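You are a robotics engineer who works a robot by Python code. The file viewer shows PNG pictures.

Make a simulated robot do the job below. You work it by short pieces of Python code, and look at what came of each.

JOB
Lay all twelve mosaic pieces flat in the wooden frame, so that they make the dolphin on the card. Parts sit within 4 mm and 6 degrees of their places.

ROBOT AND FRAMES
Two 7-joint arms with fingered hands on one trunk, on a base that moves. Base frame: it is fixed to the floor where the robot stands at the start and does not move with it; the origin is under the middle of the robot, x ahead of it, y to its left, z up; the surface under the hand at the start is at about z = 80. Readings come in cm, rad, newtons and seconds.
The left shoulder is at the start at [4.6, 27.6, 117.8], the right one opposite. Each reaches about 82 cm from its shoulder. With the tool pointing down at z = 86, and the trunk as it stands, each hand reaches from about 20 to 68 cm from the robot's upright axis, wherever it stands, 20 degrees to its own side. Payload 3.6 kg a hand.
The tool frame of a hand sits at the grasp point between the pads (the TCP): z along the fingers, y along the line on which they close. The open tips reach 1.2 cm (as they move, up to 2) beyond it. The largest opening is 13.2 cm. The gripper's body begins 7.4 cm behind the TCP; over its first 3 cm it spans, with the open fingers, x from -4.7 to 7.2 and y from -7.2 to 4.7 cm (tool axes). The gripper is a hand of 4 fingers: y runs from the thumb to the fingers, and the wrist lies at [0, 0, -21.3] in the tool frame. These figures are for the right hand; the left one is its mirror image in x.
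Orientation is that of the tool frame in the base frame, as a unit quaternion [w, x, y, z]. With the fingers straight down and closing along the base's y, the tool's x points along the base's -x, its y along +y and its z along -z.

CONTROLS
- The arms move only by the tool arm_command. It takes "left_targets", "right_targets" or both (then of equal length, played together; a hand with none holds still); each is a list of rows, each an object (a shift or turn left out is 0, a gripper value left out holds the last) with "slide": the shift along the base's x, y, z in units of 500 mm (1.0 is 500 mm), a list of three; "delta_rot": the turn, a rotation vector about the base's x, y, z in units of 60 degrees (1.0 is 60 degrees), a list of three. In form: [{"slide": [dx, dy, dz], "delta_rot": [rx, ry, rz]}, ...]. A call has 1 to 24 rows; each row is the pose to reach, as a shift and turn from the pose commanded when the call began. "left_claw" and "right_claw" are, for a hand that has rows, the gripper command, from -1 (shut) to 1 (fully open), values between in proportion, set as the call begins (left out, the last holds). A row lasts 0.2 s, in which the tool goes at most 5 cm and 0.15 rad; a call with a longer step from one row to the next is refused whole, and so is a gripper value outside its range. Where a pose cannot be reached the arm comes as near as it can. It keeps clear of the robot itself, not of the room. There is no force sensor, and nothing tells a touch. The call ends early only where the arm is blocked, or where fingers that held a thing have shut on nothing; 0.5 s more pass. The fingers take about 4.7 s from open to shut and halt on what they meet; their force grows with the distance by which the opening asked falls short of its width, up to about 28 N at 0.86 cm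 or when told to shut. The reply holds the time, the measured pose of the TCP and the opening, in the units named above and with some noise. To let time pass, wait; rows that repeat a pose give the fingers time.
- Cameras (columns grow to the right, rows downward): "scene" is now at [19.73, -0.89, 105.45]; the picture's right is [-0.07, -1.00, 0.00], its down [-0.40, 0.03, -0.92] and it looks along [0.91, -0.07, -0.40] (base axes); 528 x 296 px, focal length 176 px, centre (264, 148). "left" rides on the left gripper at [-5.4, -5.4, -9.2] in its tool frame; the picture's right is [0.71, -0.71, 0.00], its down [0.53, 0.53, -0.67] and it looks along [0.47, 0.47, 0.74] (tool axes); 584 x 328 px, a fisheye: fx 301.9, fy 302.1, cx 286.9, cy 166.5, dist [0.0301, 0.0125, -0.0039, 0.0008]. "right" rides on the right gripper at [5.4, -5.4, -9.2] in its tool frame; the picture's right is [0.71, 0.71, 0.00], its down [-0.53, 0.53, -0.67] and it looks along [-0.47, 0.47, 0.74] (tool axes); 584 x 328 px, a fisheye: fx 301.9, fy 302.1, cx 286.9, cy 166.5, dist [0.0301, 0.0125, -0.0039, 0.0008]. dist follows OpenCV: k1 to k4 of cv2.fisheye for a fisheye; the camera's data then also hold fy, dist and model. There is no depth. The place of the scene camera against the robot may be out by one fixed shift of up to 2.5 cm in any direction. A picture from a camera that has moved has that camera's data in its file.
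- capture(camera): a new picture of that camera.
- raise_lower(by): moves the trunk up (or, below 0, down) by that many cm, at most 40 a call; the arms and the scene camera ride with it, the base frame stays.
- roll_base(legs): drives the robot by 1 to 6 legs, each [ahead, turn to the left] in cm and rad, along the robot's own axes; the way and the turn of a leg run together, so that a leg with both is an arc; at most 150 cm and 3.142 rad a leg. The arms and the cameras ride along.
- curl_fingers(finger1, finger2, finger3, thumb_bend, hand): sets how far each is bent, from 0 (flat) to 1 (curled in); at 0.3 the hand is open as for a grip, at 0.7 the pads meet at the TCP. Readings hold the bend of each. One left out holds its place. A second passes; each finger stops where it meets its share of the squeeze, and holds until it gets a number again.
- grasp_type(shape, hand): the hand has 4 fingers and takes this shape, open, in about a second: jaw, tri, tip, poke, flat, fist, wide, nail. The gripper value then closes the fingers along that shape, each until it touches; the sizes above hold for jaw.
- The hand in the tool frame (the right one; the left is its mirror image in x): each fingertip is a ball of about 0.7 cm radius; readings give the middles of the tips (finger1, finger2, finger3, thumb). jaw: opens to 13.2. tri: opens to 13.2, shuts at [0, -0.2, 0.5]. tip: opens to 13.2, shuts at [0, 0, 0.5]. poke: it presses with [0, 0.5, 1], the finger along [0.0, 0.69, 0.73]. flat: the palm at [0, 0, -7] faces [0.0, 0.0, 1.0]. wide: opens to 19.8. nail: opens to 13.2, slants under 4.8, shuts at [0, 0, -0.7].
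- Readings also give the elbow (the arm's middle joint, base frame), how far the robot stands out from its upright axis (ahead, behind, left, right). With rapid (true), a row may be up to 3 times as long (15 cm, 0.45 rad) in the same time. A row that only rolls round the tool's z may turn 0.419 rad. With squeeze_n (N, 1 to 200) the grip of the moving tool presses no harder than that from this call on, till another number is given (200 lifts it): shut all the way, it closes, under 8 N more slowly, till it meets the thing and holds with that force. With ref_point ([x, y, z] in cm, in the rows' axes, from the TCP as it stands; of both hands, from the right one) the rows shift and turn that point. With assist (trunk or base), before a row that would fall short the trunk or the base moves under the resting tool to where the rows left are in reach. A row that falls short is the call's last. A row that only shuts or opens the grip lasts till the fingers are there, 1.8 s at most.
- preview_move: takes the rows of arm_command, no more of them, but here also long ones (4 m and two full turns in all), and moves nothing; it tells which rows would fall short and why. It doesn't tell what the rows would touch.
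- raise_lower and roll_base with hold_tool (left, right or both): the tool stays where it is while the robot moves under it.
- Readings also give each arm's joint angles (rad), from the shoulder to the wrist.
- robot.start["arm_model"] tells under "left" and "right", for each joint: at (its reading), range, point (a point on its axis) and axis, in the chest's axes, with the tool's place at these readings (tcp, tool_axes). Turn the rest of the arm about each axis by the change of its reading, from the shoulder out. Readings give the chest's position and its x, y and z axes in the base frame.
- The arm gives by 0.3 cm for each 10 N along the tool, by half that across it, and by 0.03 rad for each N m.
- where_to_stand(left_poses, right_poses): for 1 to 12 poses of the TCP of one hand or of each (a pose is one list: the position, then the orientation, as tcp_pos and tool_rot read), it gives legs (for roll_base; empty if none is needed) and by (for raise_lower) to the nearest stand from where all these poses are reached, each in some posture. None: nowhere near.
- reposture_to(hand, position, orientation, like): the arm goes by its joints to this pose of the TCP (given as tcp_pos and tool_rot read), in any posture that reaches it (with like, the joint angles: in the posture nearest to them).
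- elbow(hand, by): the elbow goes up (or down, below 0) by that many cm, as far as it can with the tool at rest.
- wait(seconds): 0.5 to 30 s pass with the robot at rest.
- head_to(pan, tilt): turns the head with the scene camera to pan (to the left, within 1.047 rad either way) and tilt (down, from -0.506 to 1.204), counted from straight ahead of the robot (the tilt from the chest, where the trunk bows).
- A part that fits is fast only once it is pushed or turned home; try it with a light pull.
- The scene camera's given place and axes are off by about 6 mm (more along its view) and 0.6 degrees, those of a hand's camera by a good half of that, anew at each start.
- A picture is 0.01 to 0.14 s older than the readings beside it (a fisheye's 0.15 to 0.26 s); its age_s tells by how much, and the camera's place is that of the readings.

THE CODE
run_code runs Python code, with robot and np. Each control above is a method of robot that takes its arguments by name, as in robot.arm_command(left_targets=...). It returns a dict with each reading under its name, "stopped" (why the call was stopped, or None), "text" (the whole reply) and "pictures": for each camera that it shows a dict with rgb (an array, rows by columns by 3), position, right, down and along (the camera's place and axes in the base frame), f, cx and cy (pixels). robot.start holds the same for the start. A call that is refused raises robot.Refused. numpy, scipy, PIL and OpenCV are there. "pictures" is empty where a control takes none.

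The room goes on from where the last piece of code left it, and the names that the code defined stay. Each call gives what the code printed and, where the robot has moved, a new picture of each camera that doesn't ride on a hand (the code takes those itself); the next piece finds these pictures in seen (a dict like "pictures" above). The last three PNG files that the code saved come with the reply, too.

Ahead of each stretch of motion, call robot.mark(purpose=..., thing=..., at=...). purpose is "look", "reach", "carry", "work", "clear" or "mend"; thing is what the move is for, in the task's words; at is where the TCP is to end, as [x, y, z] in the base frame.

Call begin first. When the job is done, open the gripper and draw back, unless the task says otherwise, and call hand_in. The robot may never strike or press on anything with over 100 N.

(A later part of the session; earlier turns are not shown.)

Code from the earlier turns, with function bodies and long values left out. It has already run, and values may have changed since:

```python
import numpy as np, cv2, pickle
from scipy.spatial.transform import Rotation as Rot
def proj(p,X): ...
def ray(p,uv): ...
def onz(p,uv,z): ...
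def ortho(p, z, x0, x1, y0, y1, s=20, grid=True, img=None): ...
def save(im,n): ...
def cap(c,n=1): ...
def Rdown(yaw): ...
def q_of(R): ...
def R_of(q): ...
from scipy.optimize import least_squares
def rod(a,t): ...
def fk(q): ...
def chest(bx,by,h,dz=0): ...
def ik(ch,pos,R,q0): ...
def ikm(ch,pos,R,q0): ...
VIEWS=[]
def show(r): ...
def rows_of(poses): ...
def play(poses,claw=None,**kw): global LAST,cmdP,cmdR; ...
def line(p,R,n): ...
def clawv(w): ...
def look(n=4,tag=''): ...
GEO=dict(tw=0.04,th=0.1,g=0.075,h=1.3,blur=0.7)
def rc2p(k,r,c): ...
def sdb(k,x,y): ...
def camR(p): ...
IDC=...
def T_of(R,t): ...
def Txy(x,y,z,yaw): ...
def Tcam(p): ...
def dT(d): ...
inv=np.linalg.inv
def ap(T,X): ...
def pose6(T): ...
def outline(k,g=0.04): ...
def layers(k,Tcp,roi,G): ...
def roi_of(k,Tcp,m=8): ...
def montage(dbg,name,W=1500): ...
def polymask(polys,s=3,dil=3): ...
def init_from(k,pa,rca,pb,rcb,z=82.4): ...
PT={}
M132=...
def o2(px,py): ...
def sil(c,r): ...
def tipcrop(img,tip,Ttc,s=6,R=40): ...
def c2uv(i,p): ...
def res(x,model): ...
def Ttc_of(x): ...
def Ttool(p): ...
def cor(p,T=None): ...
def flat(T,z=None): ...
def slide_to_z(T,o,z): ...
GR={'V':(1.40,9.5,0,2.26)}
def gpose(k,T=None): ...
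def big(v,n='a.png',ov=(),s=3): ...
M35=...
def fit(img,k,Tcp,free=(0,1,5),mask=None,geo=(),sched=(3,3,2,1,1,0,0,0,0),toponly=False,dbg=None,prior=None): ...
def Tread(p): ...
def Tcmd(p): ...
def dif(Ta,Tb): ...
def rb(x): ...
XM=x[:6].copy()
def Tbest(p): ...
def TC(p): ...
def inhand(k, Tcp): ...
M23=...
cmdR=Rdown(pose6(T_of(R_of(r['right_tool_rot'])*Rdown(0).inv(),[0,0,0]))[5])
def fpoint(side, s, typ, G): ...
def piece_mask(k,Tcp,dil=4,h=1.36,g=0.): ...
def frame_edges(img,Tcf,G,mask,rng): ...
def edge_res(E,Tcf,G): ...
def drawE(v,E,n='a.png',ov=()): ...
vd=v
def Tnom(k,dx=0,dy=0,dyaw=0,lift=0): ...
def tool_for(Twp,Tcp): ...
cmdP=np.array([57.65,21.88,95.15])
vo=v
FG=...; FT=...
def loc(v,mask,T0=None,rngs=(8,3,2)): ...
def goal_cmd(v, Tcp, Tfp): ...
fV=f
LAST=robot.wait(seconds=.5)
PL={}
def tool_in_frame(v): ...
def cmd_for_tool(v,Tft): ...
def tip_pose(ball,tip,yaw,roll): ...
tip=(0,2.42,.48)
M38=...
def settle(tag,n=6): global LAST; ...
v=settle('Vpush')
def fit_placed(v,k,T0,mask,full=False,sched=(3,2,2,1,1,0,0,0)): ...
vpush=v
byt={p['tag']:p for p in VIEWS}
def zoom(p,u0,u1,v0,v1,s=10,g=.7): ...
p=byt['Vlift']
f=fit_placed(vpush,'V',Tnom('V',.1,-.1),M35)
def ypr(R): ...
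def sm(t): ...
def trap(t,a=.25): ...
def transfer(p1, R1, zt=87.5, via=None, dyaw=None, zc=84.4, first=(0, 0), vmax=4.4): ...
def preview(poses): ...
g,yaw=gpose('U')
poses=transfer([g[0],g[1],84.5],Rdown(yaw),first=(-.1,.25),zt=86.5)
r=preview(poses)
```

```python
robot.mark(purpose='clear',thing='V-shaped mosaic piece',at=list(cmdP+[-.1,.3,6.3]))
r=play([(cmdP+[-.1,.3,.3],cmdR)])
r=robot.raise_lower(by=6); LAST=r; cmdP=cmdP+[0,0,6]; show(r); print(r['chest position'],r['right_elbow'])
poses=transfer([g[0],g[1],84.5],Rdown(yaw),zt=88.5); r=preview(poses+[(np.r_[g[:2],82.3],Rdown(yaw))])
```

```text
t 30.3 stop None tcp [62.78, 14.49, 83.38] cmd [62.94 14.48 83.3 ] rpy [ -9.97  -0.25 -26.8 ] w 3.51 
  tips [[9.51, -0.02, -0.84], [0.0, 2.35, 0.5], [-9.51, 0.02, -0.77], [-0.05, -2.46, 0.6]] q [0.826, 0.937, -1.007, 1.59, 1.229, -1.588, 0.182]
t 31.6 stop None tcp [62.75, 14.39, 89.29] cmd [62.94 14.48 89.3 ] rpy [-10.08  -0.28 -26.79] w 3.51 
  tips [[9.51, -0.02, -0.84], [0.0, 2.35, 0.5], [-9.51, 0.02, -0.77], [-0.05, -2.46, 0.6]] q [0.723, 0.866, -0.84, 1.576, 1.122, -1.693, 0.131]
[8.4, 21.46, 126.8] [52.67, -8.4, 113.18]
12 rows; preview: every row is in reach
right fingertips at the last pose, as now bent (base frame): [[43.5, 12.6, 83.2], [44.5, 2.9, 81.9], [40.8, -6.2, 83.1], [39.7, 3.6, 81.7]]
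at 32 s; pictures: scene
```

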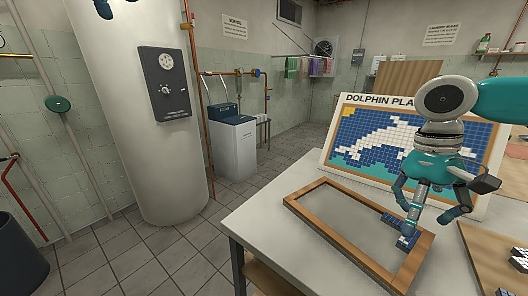

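```python
robot.mark(purpose='reach',thing='U-shaped mosaic piece',at=[g[0],g[1],82.35])
robot.head_to(pan=-0.85,tilt=0.7)
r=play(poses); print(r['right_elbow'])
v=settle('Upre'); show(LAST)
MO=M35&M38
def fit_board(v,k,mask,free=(0,1,2,5)):
    f=fit(v['rgb'],k,inv(TC(v))@PT[k],free=(0,1,5),mask=mask,sched=(5,4,3,2))
    f=fit(v['rgb'],k,f['T'],free=free,mask=mask,sched=(3,2,2,1,1,0,0,0))
    print(k,'moved',dif(TC(v)@f['T'],PT[k]),'inhand',inhand(k,f['T']) if k in GR else '','rms',f['rms'],'n',f['n']); return f
f=fit_board(v,'U',MO)
big(v,ov=[(ap(f['T'],outline('U')),(255,0,0))])
```

```text
t 35.8 stop None tcp [42.21, 3.19, 84.48] cmd [42.23  3.22 84.5 ] rpy [  0.32   0.02 -98.28] w 3.51 
  tips [[9.51, -0.02, -0.84], [0.0, 2.35, 0.5], [-9.51, 0.02, -0.77], [-0.05, -2.46, 0.6]] q [-0.127, 1.047, -0.597, 2.372, 0.691, -1.513, 1.597]
[36.64, -25.0, 109.77]
t 36.3 stop None tcp [42.22, 3.19, 84.48] cmd [42.23  3.22 84.5 ] rpy [  0.16   0.01 -98.28] w 3.51 
  tips [[9.51, -0.02, -0.84], [0.0, 2.35, 0.5], [-9.51, 0.02, -0.77], [-0.05, -2.46, 0.6]] q [-0.127, 1.049, -0.597, 2.37, 0.693, -1.515, 1.595]
U moved [0.04 0.02 0.04 0.   0.   0.17] inhand [-0.05  0.05 -2.44 -0.1  -0.    0.07] rms 4.31 n 13913
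at 36 s; pictures: scene, a.png
```

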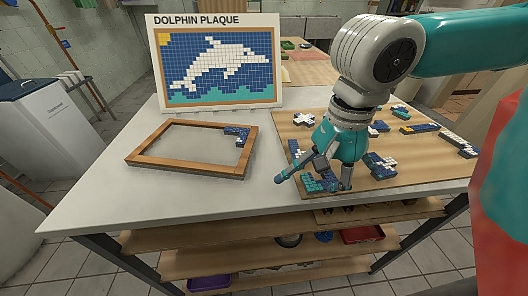

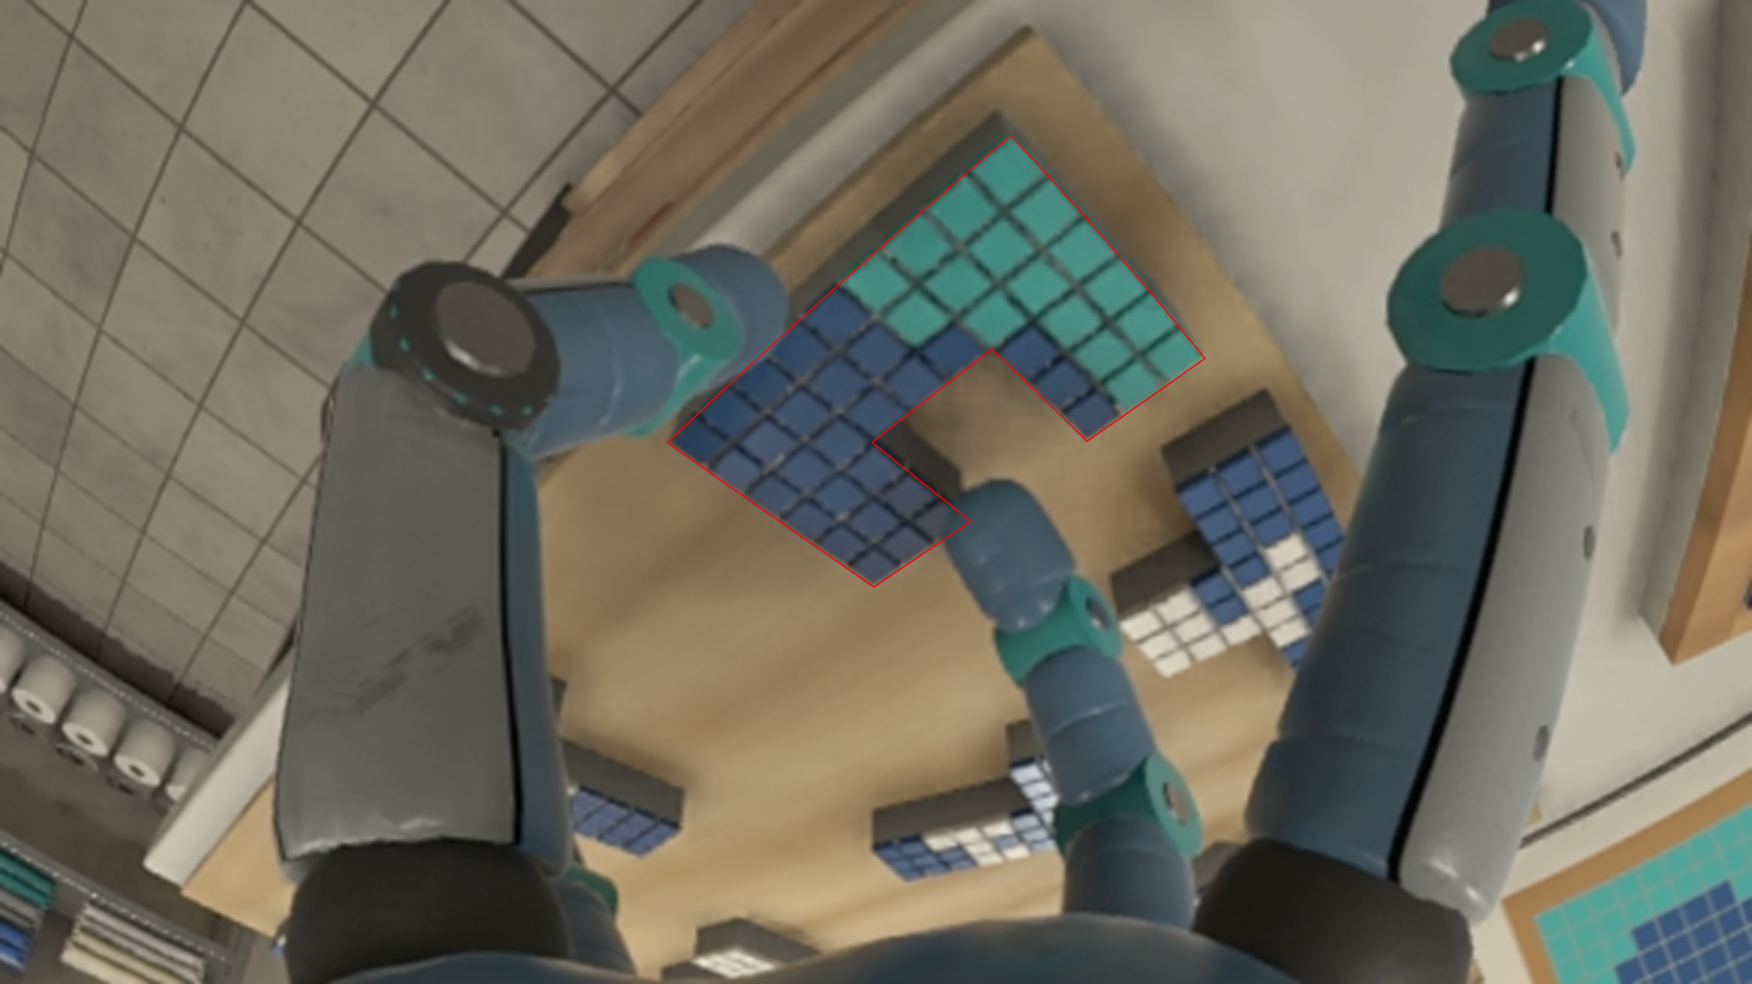

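```python
def grasp(k,f,depth=.34,sq=12,short=.85):
    h=inhand(k,f['T']); yaw=ypr(cmdR)[0]
    p=cmdP+Rot.from_euler('z',yaw,degrees=True).apply([h[0],h[1],0])+[0,0,h[2]+depth]
    robot.mark(purpose='reach',thing=k+'-shaped mosaic piece',at=list(p))
    play(line(p,Rdown(yaw+h[5]),3))
    r=play([(cmdP.copy(),cmdR)]*2,claw=clawv(GR[k][3]-short),squeeze_n=sq)
    return r
def nominal_inhand(k,depth=.25):
    r,c,a,w=GR[k]; T=Txy(0,0,-depth,-a); T[:2,3]=-(T[:3,:3]@rc2p(k,r,c))[:2]
    return inv(Ttc_of(XM))@np.diag([-1.,1,-1,1])@T
def fit_held(v,k,mask,T0=None):
    if T0 is None:
        T0=fit(v['rgb'],k,nominal_inhand(k),free=(0,1,5),mask=mask,sched=(4,3,2,1))['T']
    f=fit(v['rgb'],k,T0,free=range(6),mask=mask,sched=(2,2,1,1,0))
    f=fit(v['rgb'],k,f['T'],free=range(6),mask=mask,sched=(0,0,0),toponly=True)
    print(k,'held',inhand(k,f['T']),f['rms'],f['n']); return f
r=grasp('U',f)
v=look(6,'Ugrip'); MH=M23&(M38|(np.arange(584)<410)); fh=fit_held(v,'U',MH)
big(v,ov=[(ap(fh['T'],outline('U')),(255,0,0))])
```

```text
t 37.1 stop None tcp [42.13, 3.24, 82.56] cmd [42.29  3.26 82.4 ] rpy [  0.16   0.01 -98.28] w 3.51 
  tips [[9.51, -0.02, -0.84], [0.0, 2.35, 0.5], [-9.51, 0.02, -0.77], [-0.05, -2.46, 0.6]] q [-0.133, 1.019, -0.628, 2.313, 0.651, -1.475, 1.573]
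t 38.6 stop None tcp [42.15, 3.22, 82.57] cmd [42.29  3.26 82.4 ] rpy [  0.16   0.01 -98.28] w 2.0 
  tips [[8.38, -0.02, 0.0], [-0.01, 1.52, 0.58], [-8.5, 0.03, 0.01], [-0.01, -1.54, 0.47]] q [-0.133, 1.019, -0.627, 2.313, 0.651, -1.475, 1.573]
U held [-0.03  0.04 -0.32 -0.64 -0.68 -0.08] 4.46 13005
at 39 s; pictures: scene, a.png
```

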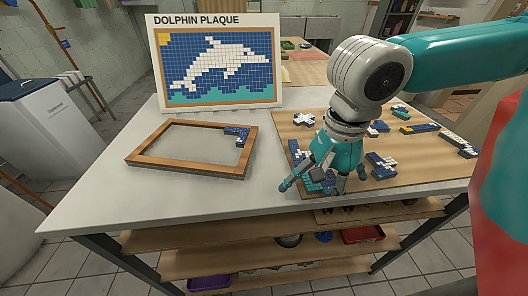

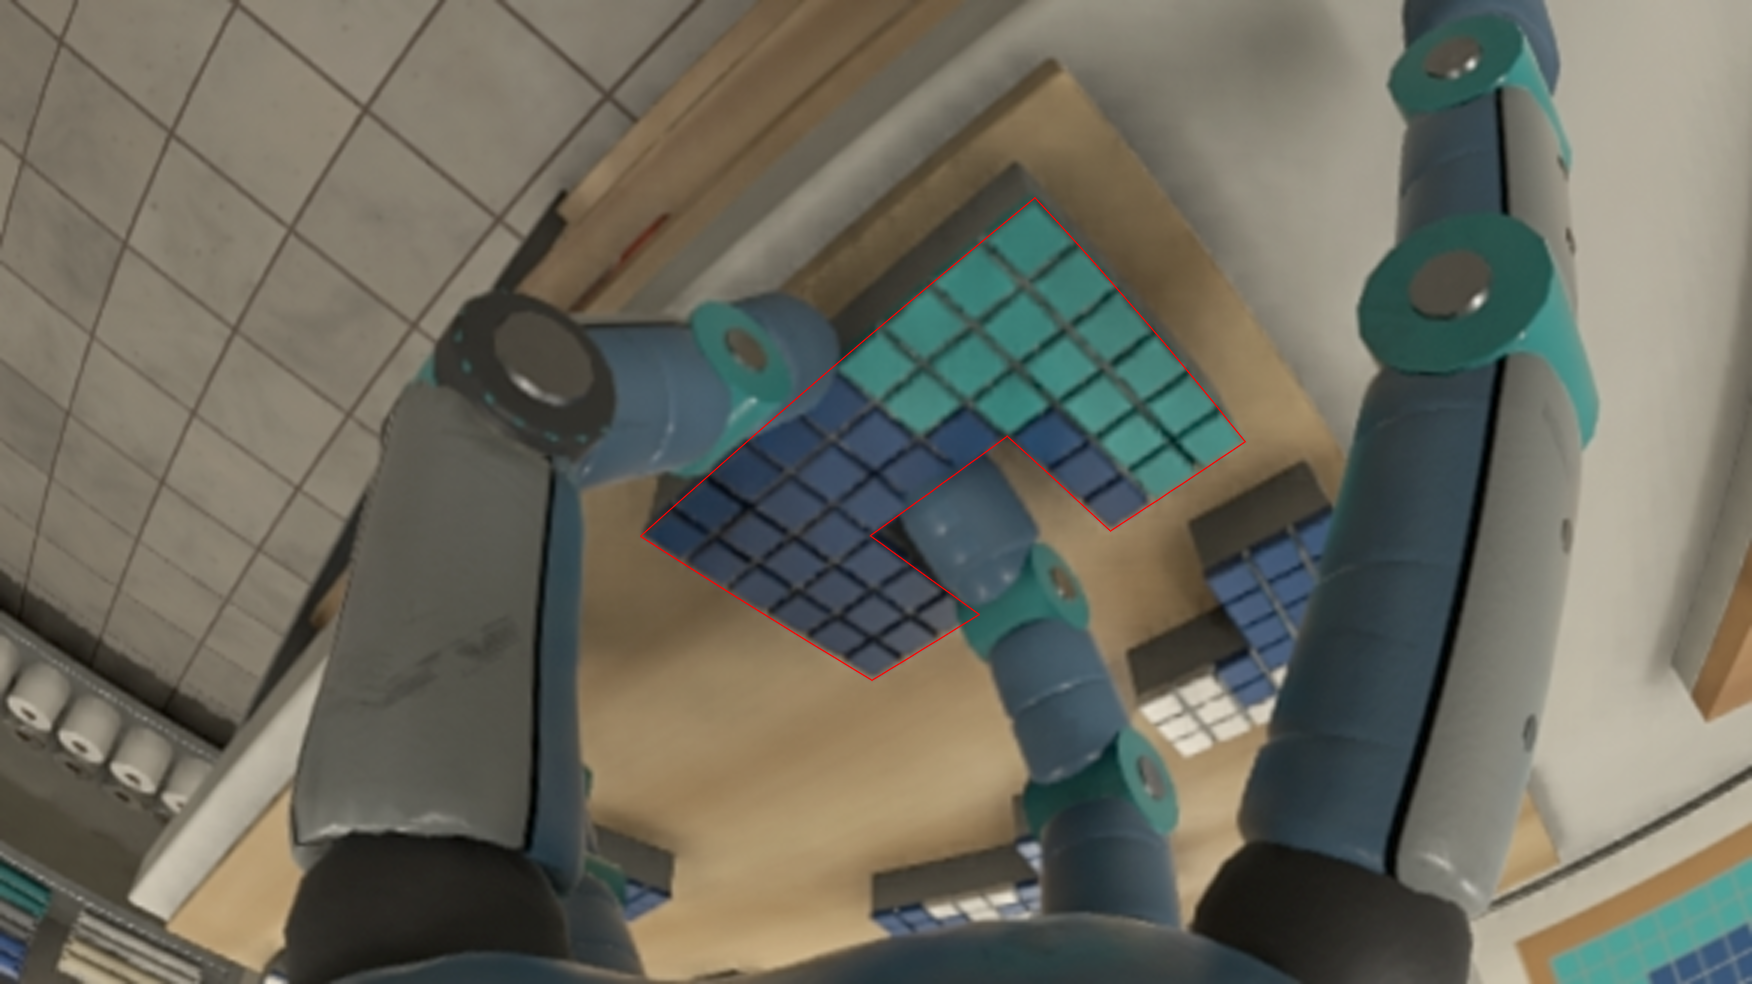

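```python
def carry(k,fh,off=(0,0,0),lift=1.95,**kw):
    p,R=tool_for(FT@Tnom(k,*off,lift=lift),fh['T'])
    poses=transfer(p,R,**kw); r=preview(poses)
    assert 'every row is in reach' in r['text']
    robot.mark(purpose='carry',thing=k+'-shaped mosaic piece',at=list(p-[0,0,1]))
    run(poses)
def run(poses,claw=None):
    while len(poses)>24:
        m=len(poses)-24 if len(poses)<=26 else len(poses)//2
        play(poses[:m],claw); poses=poses[m:]
    return play(poses,claw)
def survey(v,mask,held=None,fh=None,refit=True,extra=()):
    m=mask.copy(); ov=[]
    if held: m&=~piece_mask(held,fh['T']); ov.append((ap(fh['T'],outline(held)),(255,0,0)))
    T0=inv(FT)@TC(v); m2=m.copy()
    for k,T in list(PL.items())+[(k,Tnom(k)) for k in extra]: m2&=~piece_mask(k,inv(T0)@T,4,h=.45)
    loc(v,m2); v['pf']={}; v['m']=m
    if held: print('HELD off',dif(v['Tfc']@fh['T'],Tnom(held)))
    for k in list(PL):
        if refit and (m&piece_mask(k,inv(v['Tfc'])@PL[k],0,h=.01)).sum()>700:
            f=fit_placed(v,k,PL[k],m,sched=(2,1,0)); 
            if f: v['pf'][k]=f; print('    was',dif(PL[k],Tnom(k))[[0,1,5]]); ov.append((ap(f['T'],outline(k)),(0,255,0)))
    v['ov']=ov; drawE(v,v['E'],ov=ov)
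carry('U',fh,zt=86.5)
v=settle('Uover'); show(LAST); fh=fit_held(v,'U',MH,fh['T']); survey(v,MH&M132|MH&(np.arange(584)<420),'U',fh)
```

```text
13 rows; preview: every row is in reach
right fingertips at the last pose, as now bent (base frame): [[48.6, 22.1, 84.8], [56.8, 19.6, 84.2], [63.6, 14.5, 84.6], [55.4, 16.9, 84.2]]
t 41.5 stop None tcp [56.24, 18.4, 84.67] cmd [56.23 18.3  84.68] rpy [  0.84   0.91 -26.95] w 2.0 
  tips [[8.16, -0.01, 0.25], [-0.01, 1.52, 0.58], [-8.05, -0.05, 0.17], [-0.01, -1.54, 0.47]] q [0.574, 0.834, -0.888, 1.792, 0.972, -1.487, 0.325]
t 42.0 stop None tcp [56.22, 18.38, 84.68] cmd [56.23 18.3  84.68] rpy [  0.73   0.88 -27.07] w 2.0 
  tips [[8.16, -0.01, 0.25], [-0.01, 1.52, 0.58], [-8.05, -0.05, 0.17], [-0.01, -1.54, 0.47]] q [0.574, 0.834, -0.888, 1.796, 0.97, -1.485, 0.326]
U held [-0.02  0.06 -0.33 -0.8  -0.76 -0.03] 5.21 12953
loc d [ 0.01 -0.02 -0.03] [-0.04  0.34 -0.01] 00:25/-0.2 01:26/0.4 02:27/-0.1 22:13/0.0 30:9/0.1
HELD off [-0.11  0.04  1.93  0.13  0.23  0.23]
V off [0.13 0.01 0.59] rms 5.86 n 2016
    was [ 0.11 -0.09 -0.14]
at 42 s; pictures: scene, a.png
```

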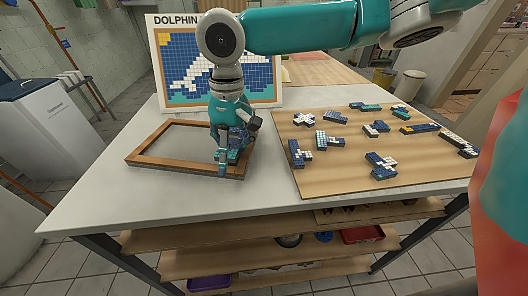

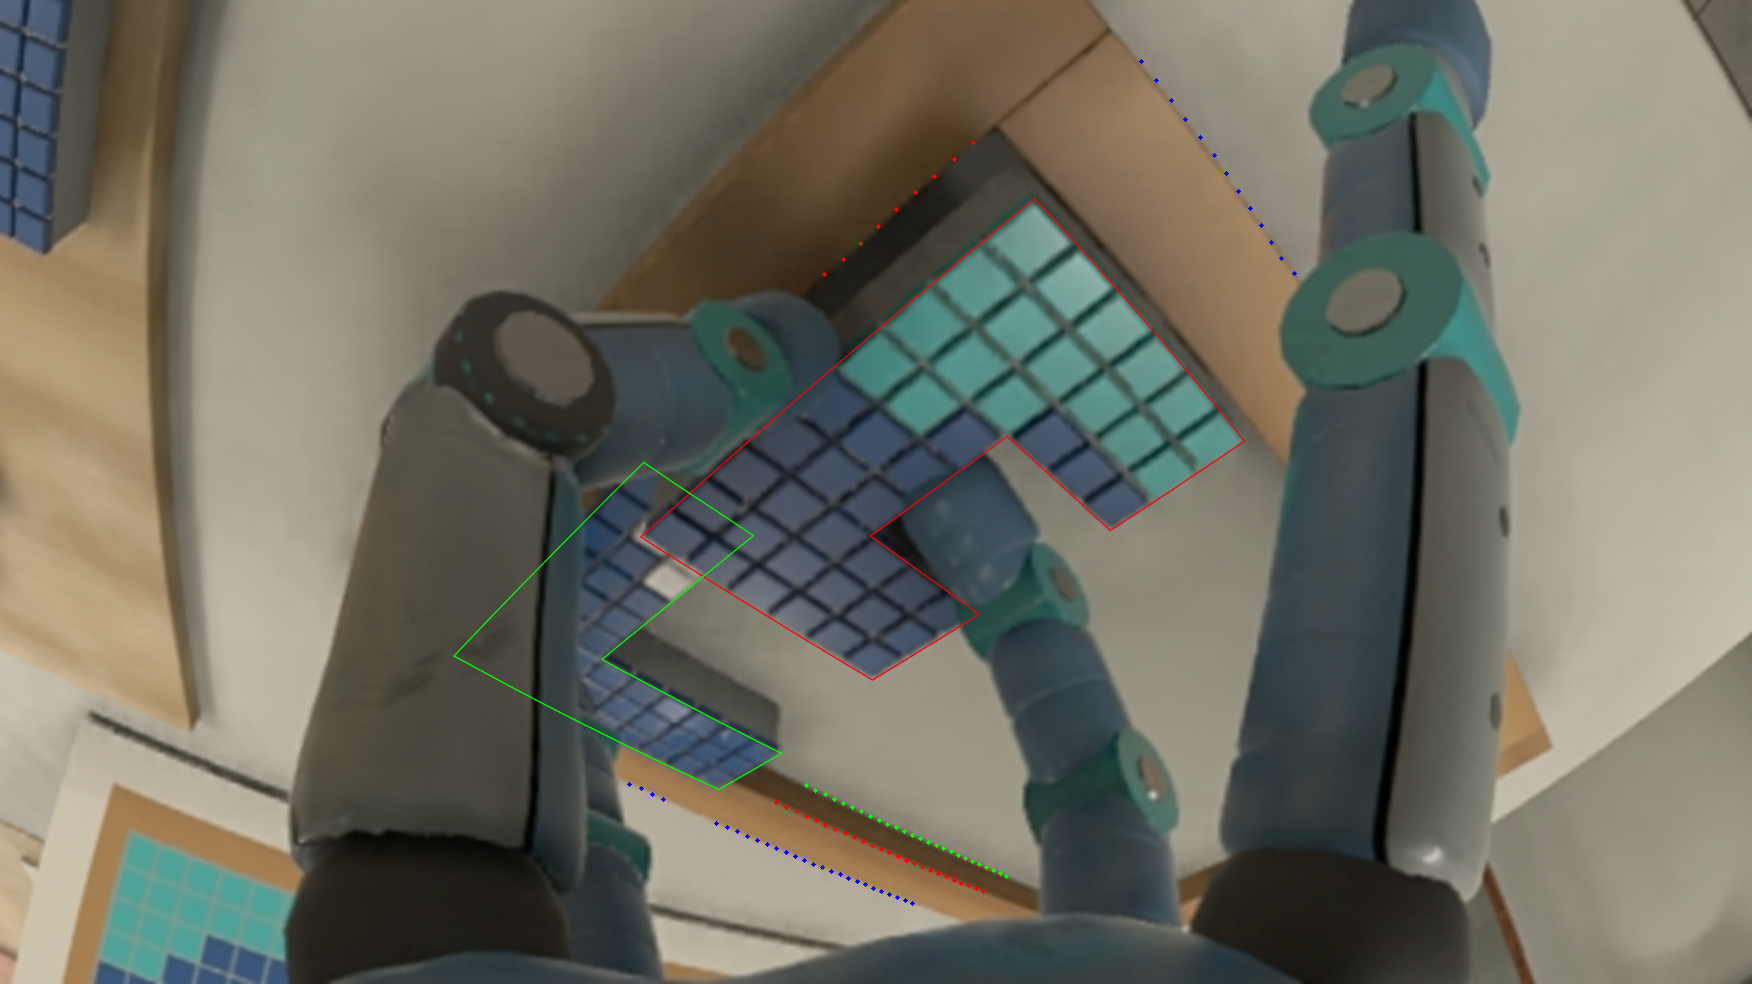

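```python
vU=v; byt={p['tag']:p for p in VIEWS}
COLS=np.arange(584)[None,:]; ROWS=np.arange(328)[:,None]
RIGHTFREE=(COLS>402)&(ROWS<278)
F1U=polymask([[(1315,0),(1640,0),(1685,420),(1590,930),(1480,984),(1200,984),(1215,820),(1290,400),(1275,310),(1315,240)]])
def reloc(v,base,hides):
    m=base|RIGHTFREE
    for k,T,h in hides: m=m&~piece_mask(k,T,3,h=h)
    loc(v,m,rngs=(6,3,2))
for p in (vd,vo,byt['Vin']): reloc(p,M23,[('V',fV['T'],1.4)])
for p in (byt['Vrel'],vpush): reloc(p,MO,[('V',inv(p['Tfc'])@PL['V'],.5)])
reloc(vU,M23,[('U',fh['T'],1.4),('V',inv(vU['Tfc'])@PL['V'],.5)])
FV=[vd,vo,byt['Vin'],byt['Vrel'],vpush,vU]
def frame_ba(FV,upd=True):
    global FT,FG,XM
    def rf(x):
        D=x[14:].reshape(-1,6); out=[]
        for p,d in zip(FV,D): out.append(edge_res(p['E'],inv(Tbest(p)@dT(d)@Ttc_of(XM+x[8:14]))@Txy(*x[:4]),x[4:8])/.5)
        return np.r_[np.concatenate(out),(D[:,:3]/.06).ravel(),(D[:,3:]/.0025).ravel(),(x[5]-x[4]-4.8)/.005,x[8:11]/.04,x[11:14]/.003]
    s=least_squares(rf,np.r_[pose6(FT)[[0,1,2,5]],FG,np.zeros(6+6*len(FV))],loss='soft_l1'); x=s.x
    print(np.round(x[:8],3).tolist(),x[8:11],np.degrees(x[11:14]),s.cost,len(s.fun))
    for p,d in zip(FV,x[14:].reshape(-1,6)): print(p['tag'],d[:3],np.degrees(d[3:]))
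    if upd:
        FT=Txy(*x[:4]); FG=x[4:8]; XM=XM+x[8:14]
        for p,d in zip(FV,x[14:].reshape(-1,6)): p['Tfc']=inv(FT)@Tbest(p)@dT(d)@Ttc_of(XM)
frame_ba(FV)
f=fit_placed(vpush,'V',PL['V'],M35,True); PL['V']=f['Tf']
f=fit_placed(vU,'V',PL['V'],vU['m'])
print('HELD',dif(vU['Tfc']@fh['T'],Tnom('U')))
drawE(vU,vU['E'])
```

```text
loc d [-0.02 -0.03 -0.02] [0.01 0.05 0.04] 00:23/-0.2 01:23/0.1 02:27/0.0 10:13/0.0 11:9/0.2 12:21/-0.0 22:11/-0.0
loc d [0.03 0.02 0.02] [0.04 0.15 0.02] 00:3/-0.3 01:7/0.0 02:1/0.0 10:18/-0.1 11:18/0.1 12:19/-0.0 20:57/0.1 21:56/-0.1 22:5/0.1 30:15/0.1
loc d [-0.01  0.03 -0.02] [0.08 0.14 0.04] 00:2/-0.2 01:7/0.3 02:13/-0.0 10:20/-0.2 11:21/0.1 12:22/-0.0 20:43/0.1 21:58/-0.1 30:6/-0.0 32:3/-0.8 33:14/0.1
loc d [ 0.01  0.06 -0.06] [0.07 0.12 0.09] 01:3/0.2 02:33/-0.0 10:15/-0.1 11:15/0.1 12:17/0.0 20:49/0.1 21:47/-0.1 30:7/0.1 32:2/-0.7 33:10/0.0
loc d [ 0.04 -0.03  0.  ] [-0.03  0.11  0.  ] 02:29/0.0 10:10/-0.0 11:10/-0.0 12:11/0.1 20:8/0.2 21:14/-0.2 30:9/-0.0
loc d [ 0.11 -0.03 -0.02] [ 0.03 -0.07  0.07] 00:25/-0.2 01:27/0.4 02:29/-0.1 11:1/2.3 20:4/0.8 22:29/0.0 30:9/-0.0
[64.31, 26.303, 82.0, -27.051, 7.264, 12.064, 1.971, 0.989] [ 0.01 -0.01  0.  ] [-0.03  0.18 -0.02] 139.38205772441614 991
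drv [-0.03 -0.04  0.02] [-0.04 -0.03  0.01]
Vover [-0.01  0.02  0.02] [-0.02  0.01 -0.06]
Vin [-0.01 -0.02 -0.01] [ 0.01  0.05 -0.03]
Vrel [-0.01 -0.01 -0.07] [-0.01  0.07  0.01]
Vpush [0.02 0.01 0.03] [-0.03  0.   -0.06]
Uover [ 0.05  0.   -0.01] [ 0.04 -0.03  0.14]
V off [ 0.12 -0.08 -0.15] rms 5.03 n 11398  6dof [ 0.12 -0.08 -0.   -0.43 -0.02 -0.13] 4.98
V off [ 0.13 -0.05  0.27] rms 5.99 n 2021
HELD [-0.1   0.05  1.91 -0.09  0.24 -0.1 ]
at 42 s; pictures: a.png
```

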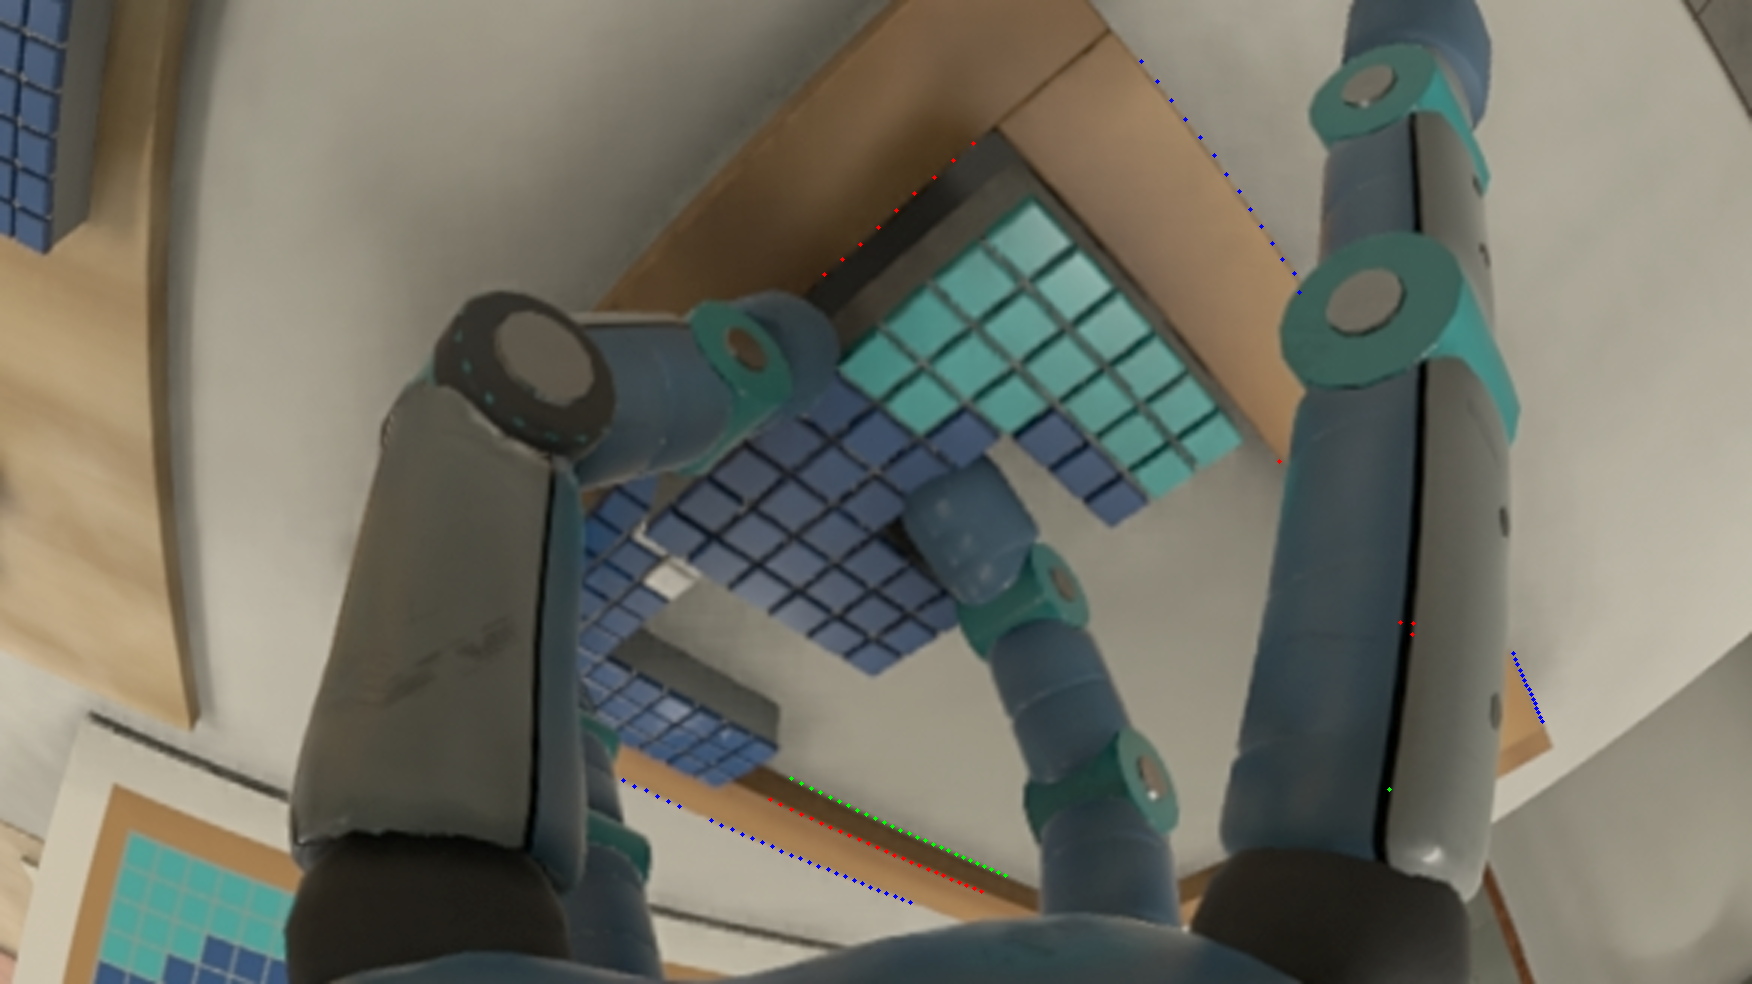

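```python
def lower(v,k,fh,seq):
    poses=[goal_cmd(v,fh['T'],Tnom(k,*s)) for s in seq]
    robot.mark(purpose='carry',thing=k+'-shaped mosaic piece',at=list(poses[-1][0]))
    return play(poses)
def survey(v,mask,held=None,fh=None,refit=True,extra=()):
    m=mask&F1U; m2=mask|RIGHTFREE; ov=[]
    if held: hm=piece_mask(held,fh['T'],3); m=m&~hm; m2=m2&~hm; ov.append((ap(fh['T'],outline(held)),(255,0,0)))
    T0=inv(FT)@TC(v)
    for k,T in list(PL.items())+[(k,Tnom(k)) for k in extra]: m2=m2&~piece_mask(k,inv(T0)@T,4,h=1.4)
    loc(v,m2,rngs=(6,3,2)); v['pf']={}; v['m']=m
    if held: print('HELD off',dif(v['Tfc']@fh['T'],Tnom(held)))
    for k in list(PL):
        if refit and (m&piece_mask(k,inv(v['Tfc'])@PL[k],0,h=.01)).sum()>1000:
            print('   was',dif(PL[k],Tnom(k))[[0,1,5]],end=' '); f=fit_placed(v,k,PL[k],m,sched=(2,1,0))
            if f: v['pf'][k]=f; ov.append((ap(f['T'],outline(k)),(0,255,0)))
    v['ov']=ov; drawE(v,v['E'],ov=ov)
lower(vU,'U',fh,[(.04,.03,0,1.5),(.04,.03,0,.8),(-.06,-.06,0,.73)])
v=settle('Uin'); fh=fit_held(v,'U',M23&F1U,fh['T']); survey(v,M23,'U',fh); vin=v
```

```text
t 43.0 stop None tcp [56.1, 18.34, 83.66] cmd [56.22 18.18 83.5 ] rpy [  0.68   0.63 -26.6 ] w 2.0 
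  tips [[8.16, -0.01, 0.25], [-0.01, 1.52, 0.58], [-8.05, -0.05, 0.17], [-0.01, -1.54, 0.47]] q [0.564, 0.824, -0.901, 1.772, 0.951, -1.464, 0.314]
U held [-0.06  0.05 -0.34 -0.76 -0.56 -0.12] 4.91 12962
loc d [ 0.02  0.01 -0.01] [ 0.08 -0.13  0.13] 00:17/-0.2 01:21/0.2 02:13/-0.1 10:1/1.1 12:1/-0.3 20:12/0.4 22:34/-0.1 32:2/0.1 33:13/-0.0
HELD off [-0.04 -0.11  0.78 -0.13  0.07  0.02]
   was [ 0.12 -0.08 -0.15] V off [ 0.16 -0.07  0.11] rms 5.91 n 2454
at 44 s; pictures: scene, a.png
```

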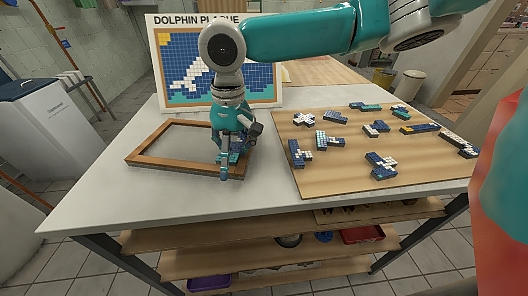

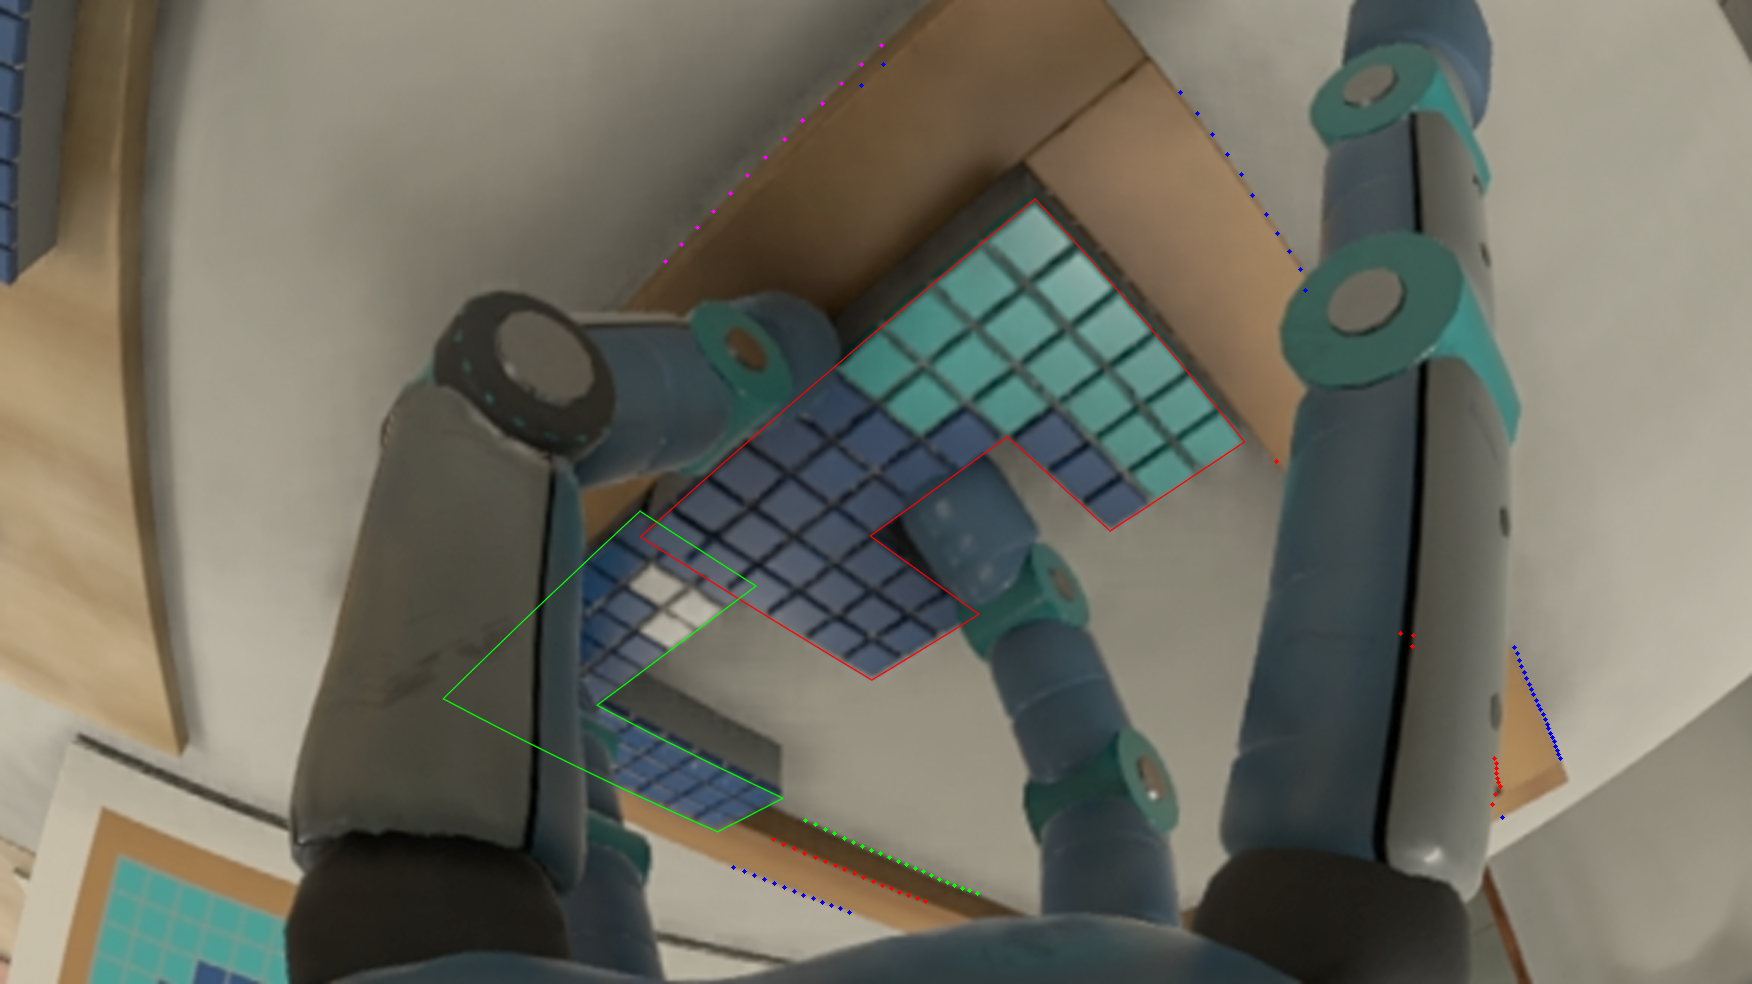

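```python
def release(k,w=3.5,dz=0):
    robot.mark(purpose='clear',thing=k+'-shaped mosaic piece',at=list(cmdP+[0,0,dz]))
    return play([(cmdP+[0,0,dz],cmdR)],claw=clawv(w))
def after(k,mask,T0=None,tag='rel'):
    v=settle(k+tag); old=PL.pop(k,None); survey(v,mask,extra=[k])
    f=fit_placed(v,k,Tnom(k) if T0 is None else T0,v['m'],True,sched=(4,3,2,2,1,1,0,0)); PL[k]=f['Tf']; v['pf'][k]=f
    drawE(v,v['E'],ov=v['ov']+[(ap(f['T'],outline(k)),(255,0,0))]); return v
release('U'); v=after('U',MO)
```

```text
t 44.8 stop None tcp [56.1, 18.35, 83.69] cmd [56.22 18.18 83.5 ] rpy [  0.68   0.63 -26.6 ] w 3.51 
  tips [[9.25, 0.05, -0.67], [-0.04, 2.32, 0.46], [-9.33, -0.05, -0.71], [0.04, -2.37, 0.47]] q [0.564, 0.824, -0.901, 1.772, 0.951, -1.464, 0.314]
loc d [ 0.05  0.09 -0.1 ] [ 0.28 -0.19  0.13] 00:16/-0.1 01:21/0.2 02:15/-0.1 11:3/0.4 20:18/0.2 22:25/-0.1 32:3/0.3 33:10/-0.0
   was [ 0.12 -0.08 -0.15] V off [ 0.18 -0.04  0.23] rms 6.45 n 3657
U off [-0.    0.01  0.37] rms 6.18 n 12097  6dof [-0.04 -0.05  0.11 -0.42  0.19  0.52] 5.17
at 45 s; pictures: scene, a.png
```

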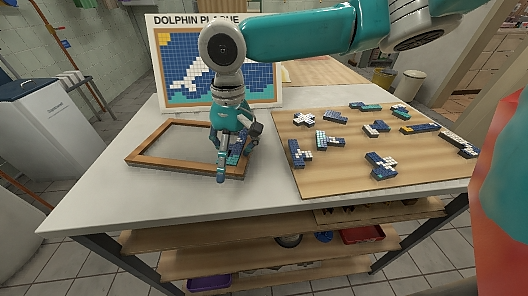

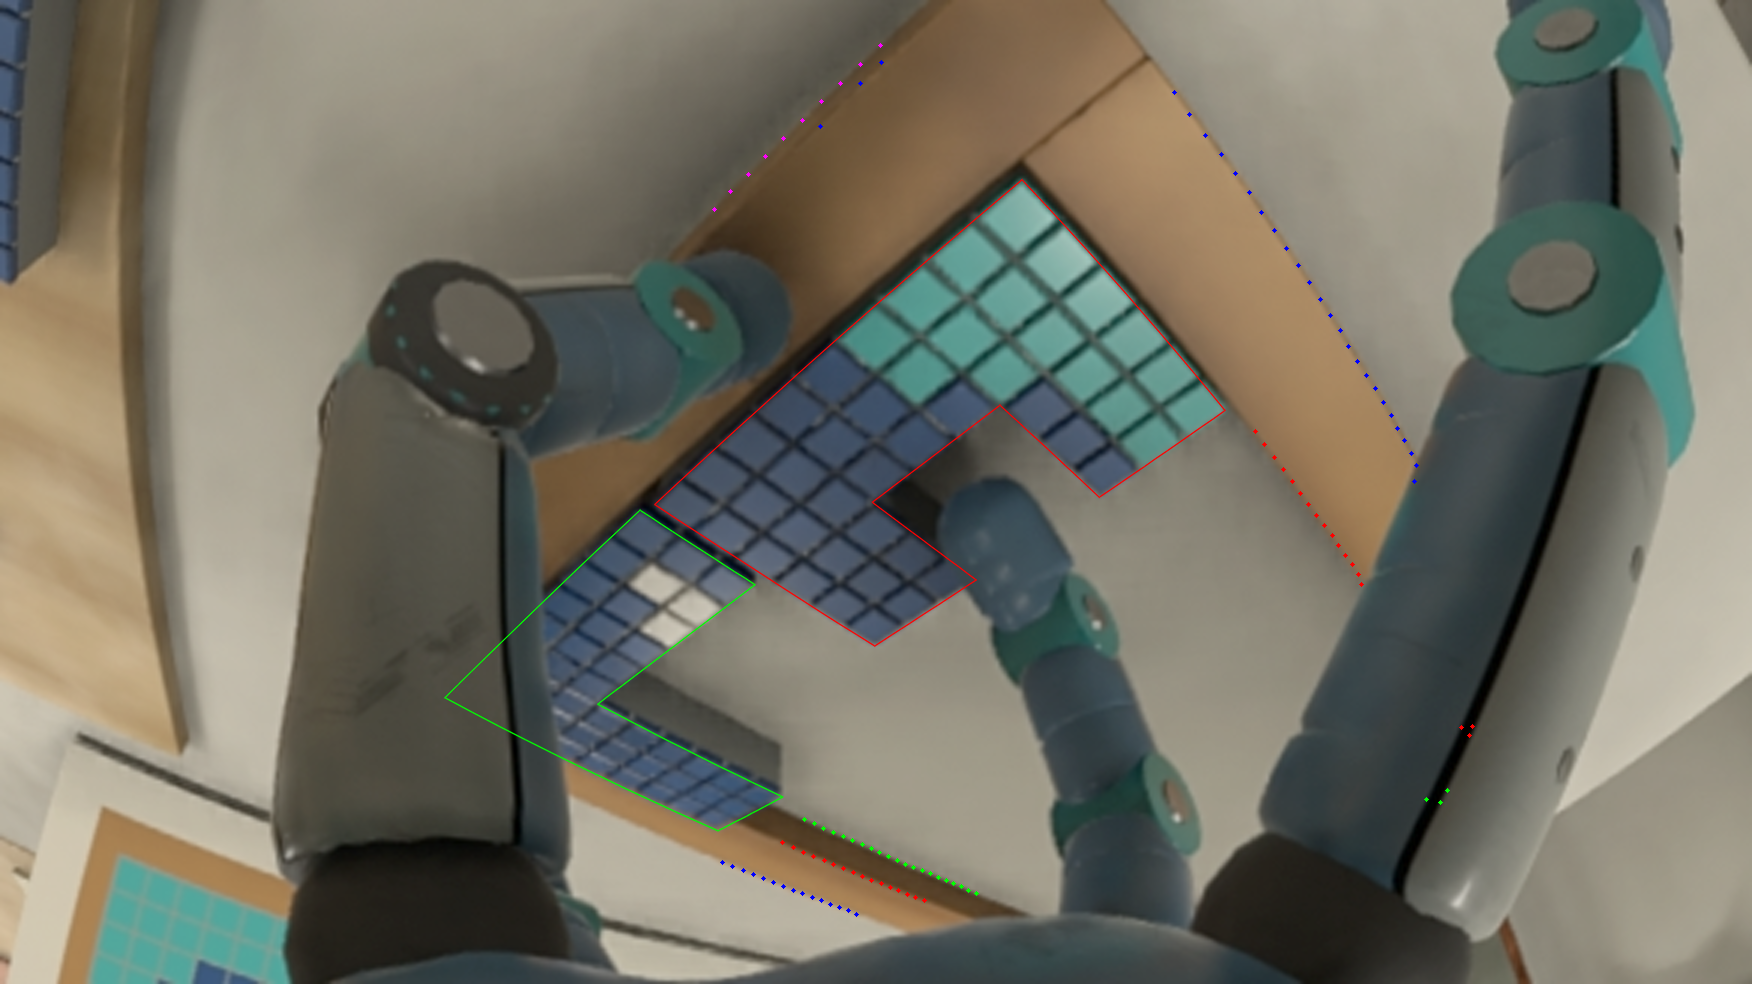

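```python
_fe=frame_edges
def frame_edges(img,Tcf,G,mask,rng):
    E=_fe(img,Tcf,G,mask,rng); a=img.astype(int)
    wood=((a[...,0]-a[...,2]>22)&(a[...,0]-a[...,1]>8)).astype(np.uint8); wood=cv2.dilate(cv2.erode(wood,np.ones((3,3),np.uint8)),np.ones((9,9),np.uint8))
    bad=cv2.dilate(((a[...,2]-a[...,0]>4)).astype(np.uint8),np.ones((7,7),np.uint8))
    return [e for e in E if wood[int(e[2][1]+.5),int(e[2][0]+.5)] and not bad[int(e[2][1]+.5),int(e[2][0]+.5)]]
def off(k,T=None): return dif(PL[k] if T is None else T,Tnom(k))[[0,1,5]]
PN={'V':11000,'U':12000}
def survey(v,mask,held=None,fh=None,new=(),update=True,draw=True):
    m=mask&F1U; m2=mask|RIGHTFREE; ov=[]
    if held: hm=piece_mask(held,fh['T'],3); m=m&~hm; m2=m2&~hm; ov.append((ap(fh['T'],outline(held)),(255,0,0)))
    T0=inv(FT)@Tbest(v)@Ttc_of(XM)
    for k in new: PL.setdefault(k,Tnom(k))
    for k,T in PL.items(): m2=m2&~piece_mask(k,inv(T0)@T,4,h=1.4)
    loc(v,m2,rngs=(6,3,2)); pf={}; v['m']=m
    for k in PL:
        Tcp=inv(v['Tfc'])@PL[k]; n=(m&piece_mask(k,Tcp,0,h=.01)).sum()
        if n<900: continue
        f=fit(v['rgb'],k,Tcp,free=(0,1,5),mask=m,sched=(4,3,2,2,1,1) if k in new else (2,1,1),toponly=True)
        if f: f=fit(v['rgb'],k,f['T'],free=range(6) if n>6000 else (0,1,2,5) if n>2500 else (0,1,5),mask=m,sched=(1,0,0,0),toponly=True)
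        if f and len(f['X'])>=3: pf[k]=f
    ks=list(pf)
    def rf(x,parts=False):
        Ti=inv(T0@dT(x[:6])); out=[edge_res(v['E'],Ti,FG)/.45,x[:3]/.1,np.tile(x[3:6]/.003,3)]
        for k,q in zip(ks,x[6:].reshape(-1,3)):
            out.append(((proj(IDC,ap(Ti@Tnom(k,*q),pf[k]['X']))-pf[k]['uv'])/.4).ravel())
            out.append((q-off(k))/[.03,.03,.3]*(0 if k in new else min(1,PN.get(k,0)/9000)**.5))
        return out if parts else np.concatenate(out)
    D=inv(T0)@v['Tfc']; x0=np.r_[D[:3,3],Rot.from_matrix(D[:3,:3]).as_rotvec(),np.ravel([off(k,slide_to_z(v['Tfc']@pf[k]['T'],v['Tfc'][:3,3],Tnom(k)[2,3])) for k in ks])]
    s=least_squares(rf,x0,loss='cauchy',f_scale=1.5); v['Tfc']=T0@dT(s.x[:6]); v['pf']=pf; pr=rf(s.x,True)
    sd=np.sqrt(np.diag(inv(s.jac.T@s.jac+1e-6*np.eye(len(x0)))))
    print('joint d',s.x[:3],np.degrees(s.x[3:6]),'sd',sd[:3],np.degrees(sd[3:6]),'edge rms %.2f'%(np.sqrt(np.mean(pr[0]**2))*.45))
    for i,(k,q) in enumerate(zip(ks,s.x[6:].reshape(-1,3))):
        f=pf[k]; d6=dif(v['Tfc']@f['T'],Tnom(k)); f['q']=q
        print(' ',k,'was',off(k),'now',q,'| alone',d6,'rms',f['rms'],'n',f['n'],'res %.2f'%(np.sqrt(np.mean(pr[3+2*i]**2))*.4))
        if update and (k in new or f['n']>2500): PL[k]=Tnom(k,*q); PN[k]=f['n'] if k in new else max(PN.get(k,0),f['n'])
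        ov.append((ap(f['T'],outline(k)),(0,255,0)))
    if held: print('HELD off',dif(v['Tfc']@fh['T'],Tnom(held)))
    v['ov']=ov
    if draw: drawE(v,v['E'],ov=ov)
vUrel=v
survey(vpush,MO,new=['V'],update=True) if False else None
survey(vUrel,MO,new=['U']); 
u=PL.pop('U'); survey(vin,M23,'U',fh,update=False,draw=False); survey(vpush,MO,new=['V'],draw=False); PL['U']=u
print(dif(vin['Tfc'],vUrel['Tfc']))
```

```text
loc d [ 0.01  0.09 -0.1 ] [ 0.28 -0.03  0.2 ] 00:16/-0.1 01:21/0.2 02:15/-0.1 20:14/0.2 22:24/-0.1 32:3/0.4 33:10/-0.0
joint d [ 0.04 -0.02 -0.04] [ 0.   -0.1   0.19] sd [0.02 0.02 0.01] [0.06 0.09 0.08] edge rms 0.28
  V was [ 0.12 -0.08 -0.15] now [ 0.11 -0.07  0.11] | alone [ 0.23 -0.   -0.1   0.16 -0.24  0.26] rms 6.37 n 3644 res 0.14
  U was [-0.    0.01  0.37] now [-0.03 -0.02  0.5 ] | alone [-0.04 -0.04  0.04 -0.16  0.07  0.53] rms 5.17 n 12267 res 0.12
loc d [ 0.03 -0.   -0.  ] [ 0.05 -0.19  0.05] 00:16/-0.2 01:21/0.2 02:13/-0.1 10:1/0.8 20:9/0.4 22:32/-0.1 32:2/0.2 33:13/-0.0
joint d [ 0.03 -0.02  0.01] [ 0.01 -0.17  0.05] sd [0.02 0.03 0.02] [0.08 0.09 0.07] edge rms 0.58
  V was [ 0.11 -0.07  0.11] now [ 0.12 -0.08  0.16] | alone [ 0.24 -0.01 -0.09  0.04 -0.02  0.27] rms 5.67 n 2453 res 0.15
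HELD off [-0.03 -0.1   0.76 -0.14 -0.03  0.06]
loc d [ 0.01 -0.04  0.01] [-0.01  0.05 -0.01] 02:29/-0.0 10:10/-0.0 11:10/-0.1 12:11/0.2 20:8/0.3 21:12/-0.2 30:8/-0.0
joint d [ 0.02 -0.05  0.01] [-0.04  0.03 -0.02] sd [0.02 0.02 0.01] [0.08 0.06 0.06] edge rms 0.15
  V was [ 0.11 -0.07  0.11] now [ 0.12 -0.09 -0.14] | alone [ 0.12 -0.09 -0.   -0.44 -0.09 -0.16] rms 4.97 n 11375 res 0.12
[ 0.03  0.01 -0.04 -0.11 -0.1   0.06]
at 45 s; pictures: a.png
```

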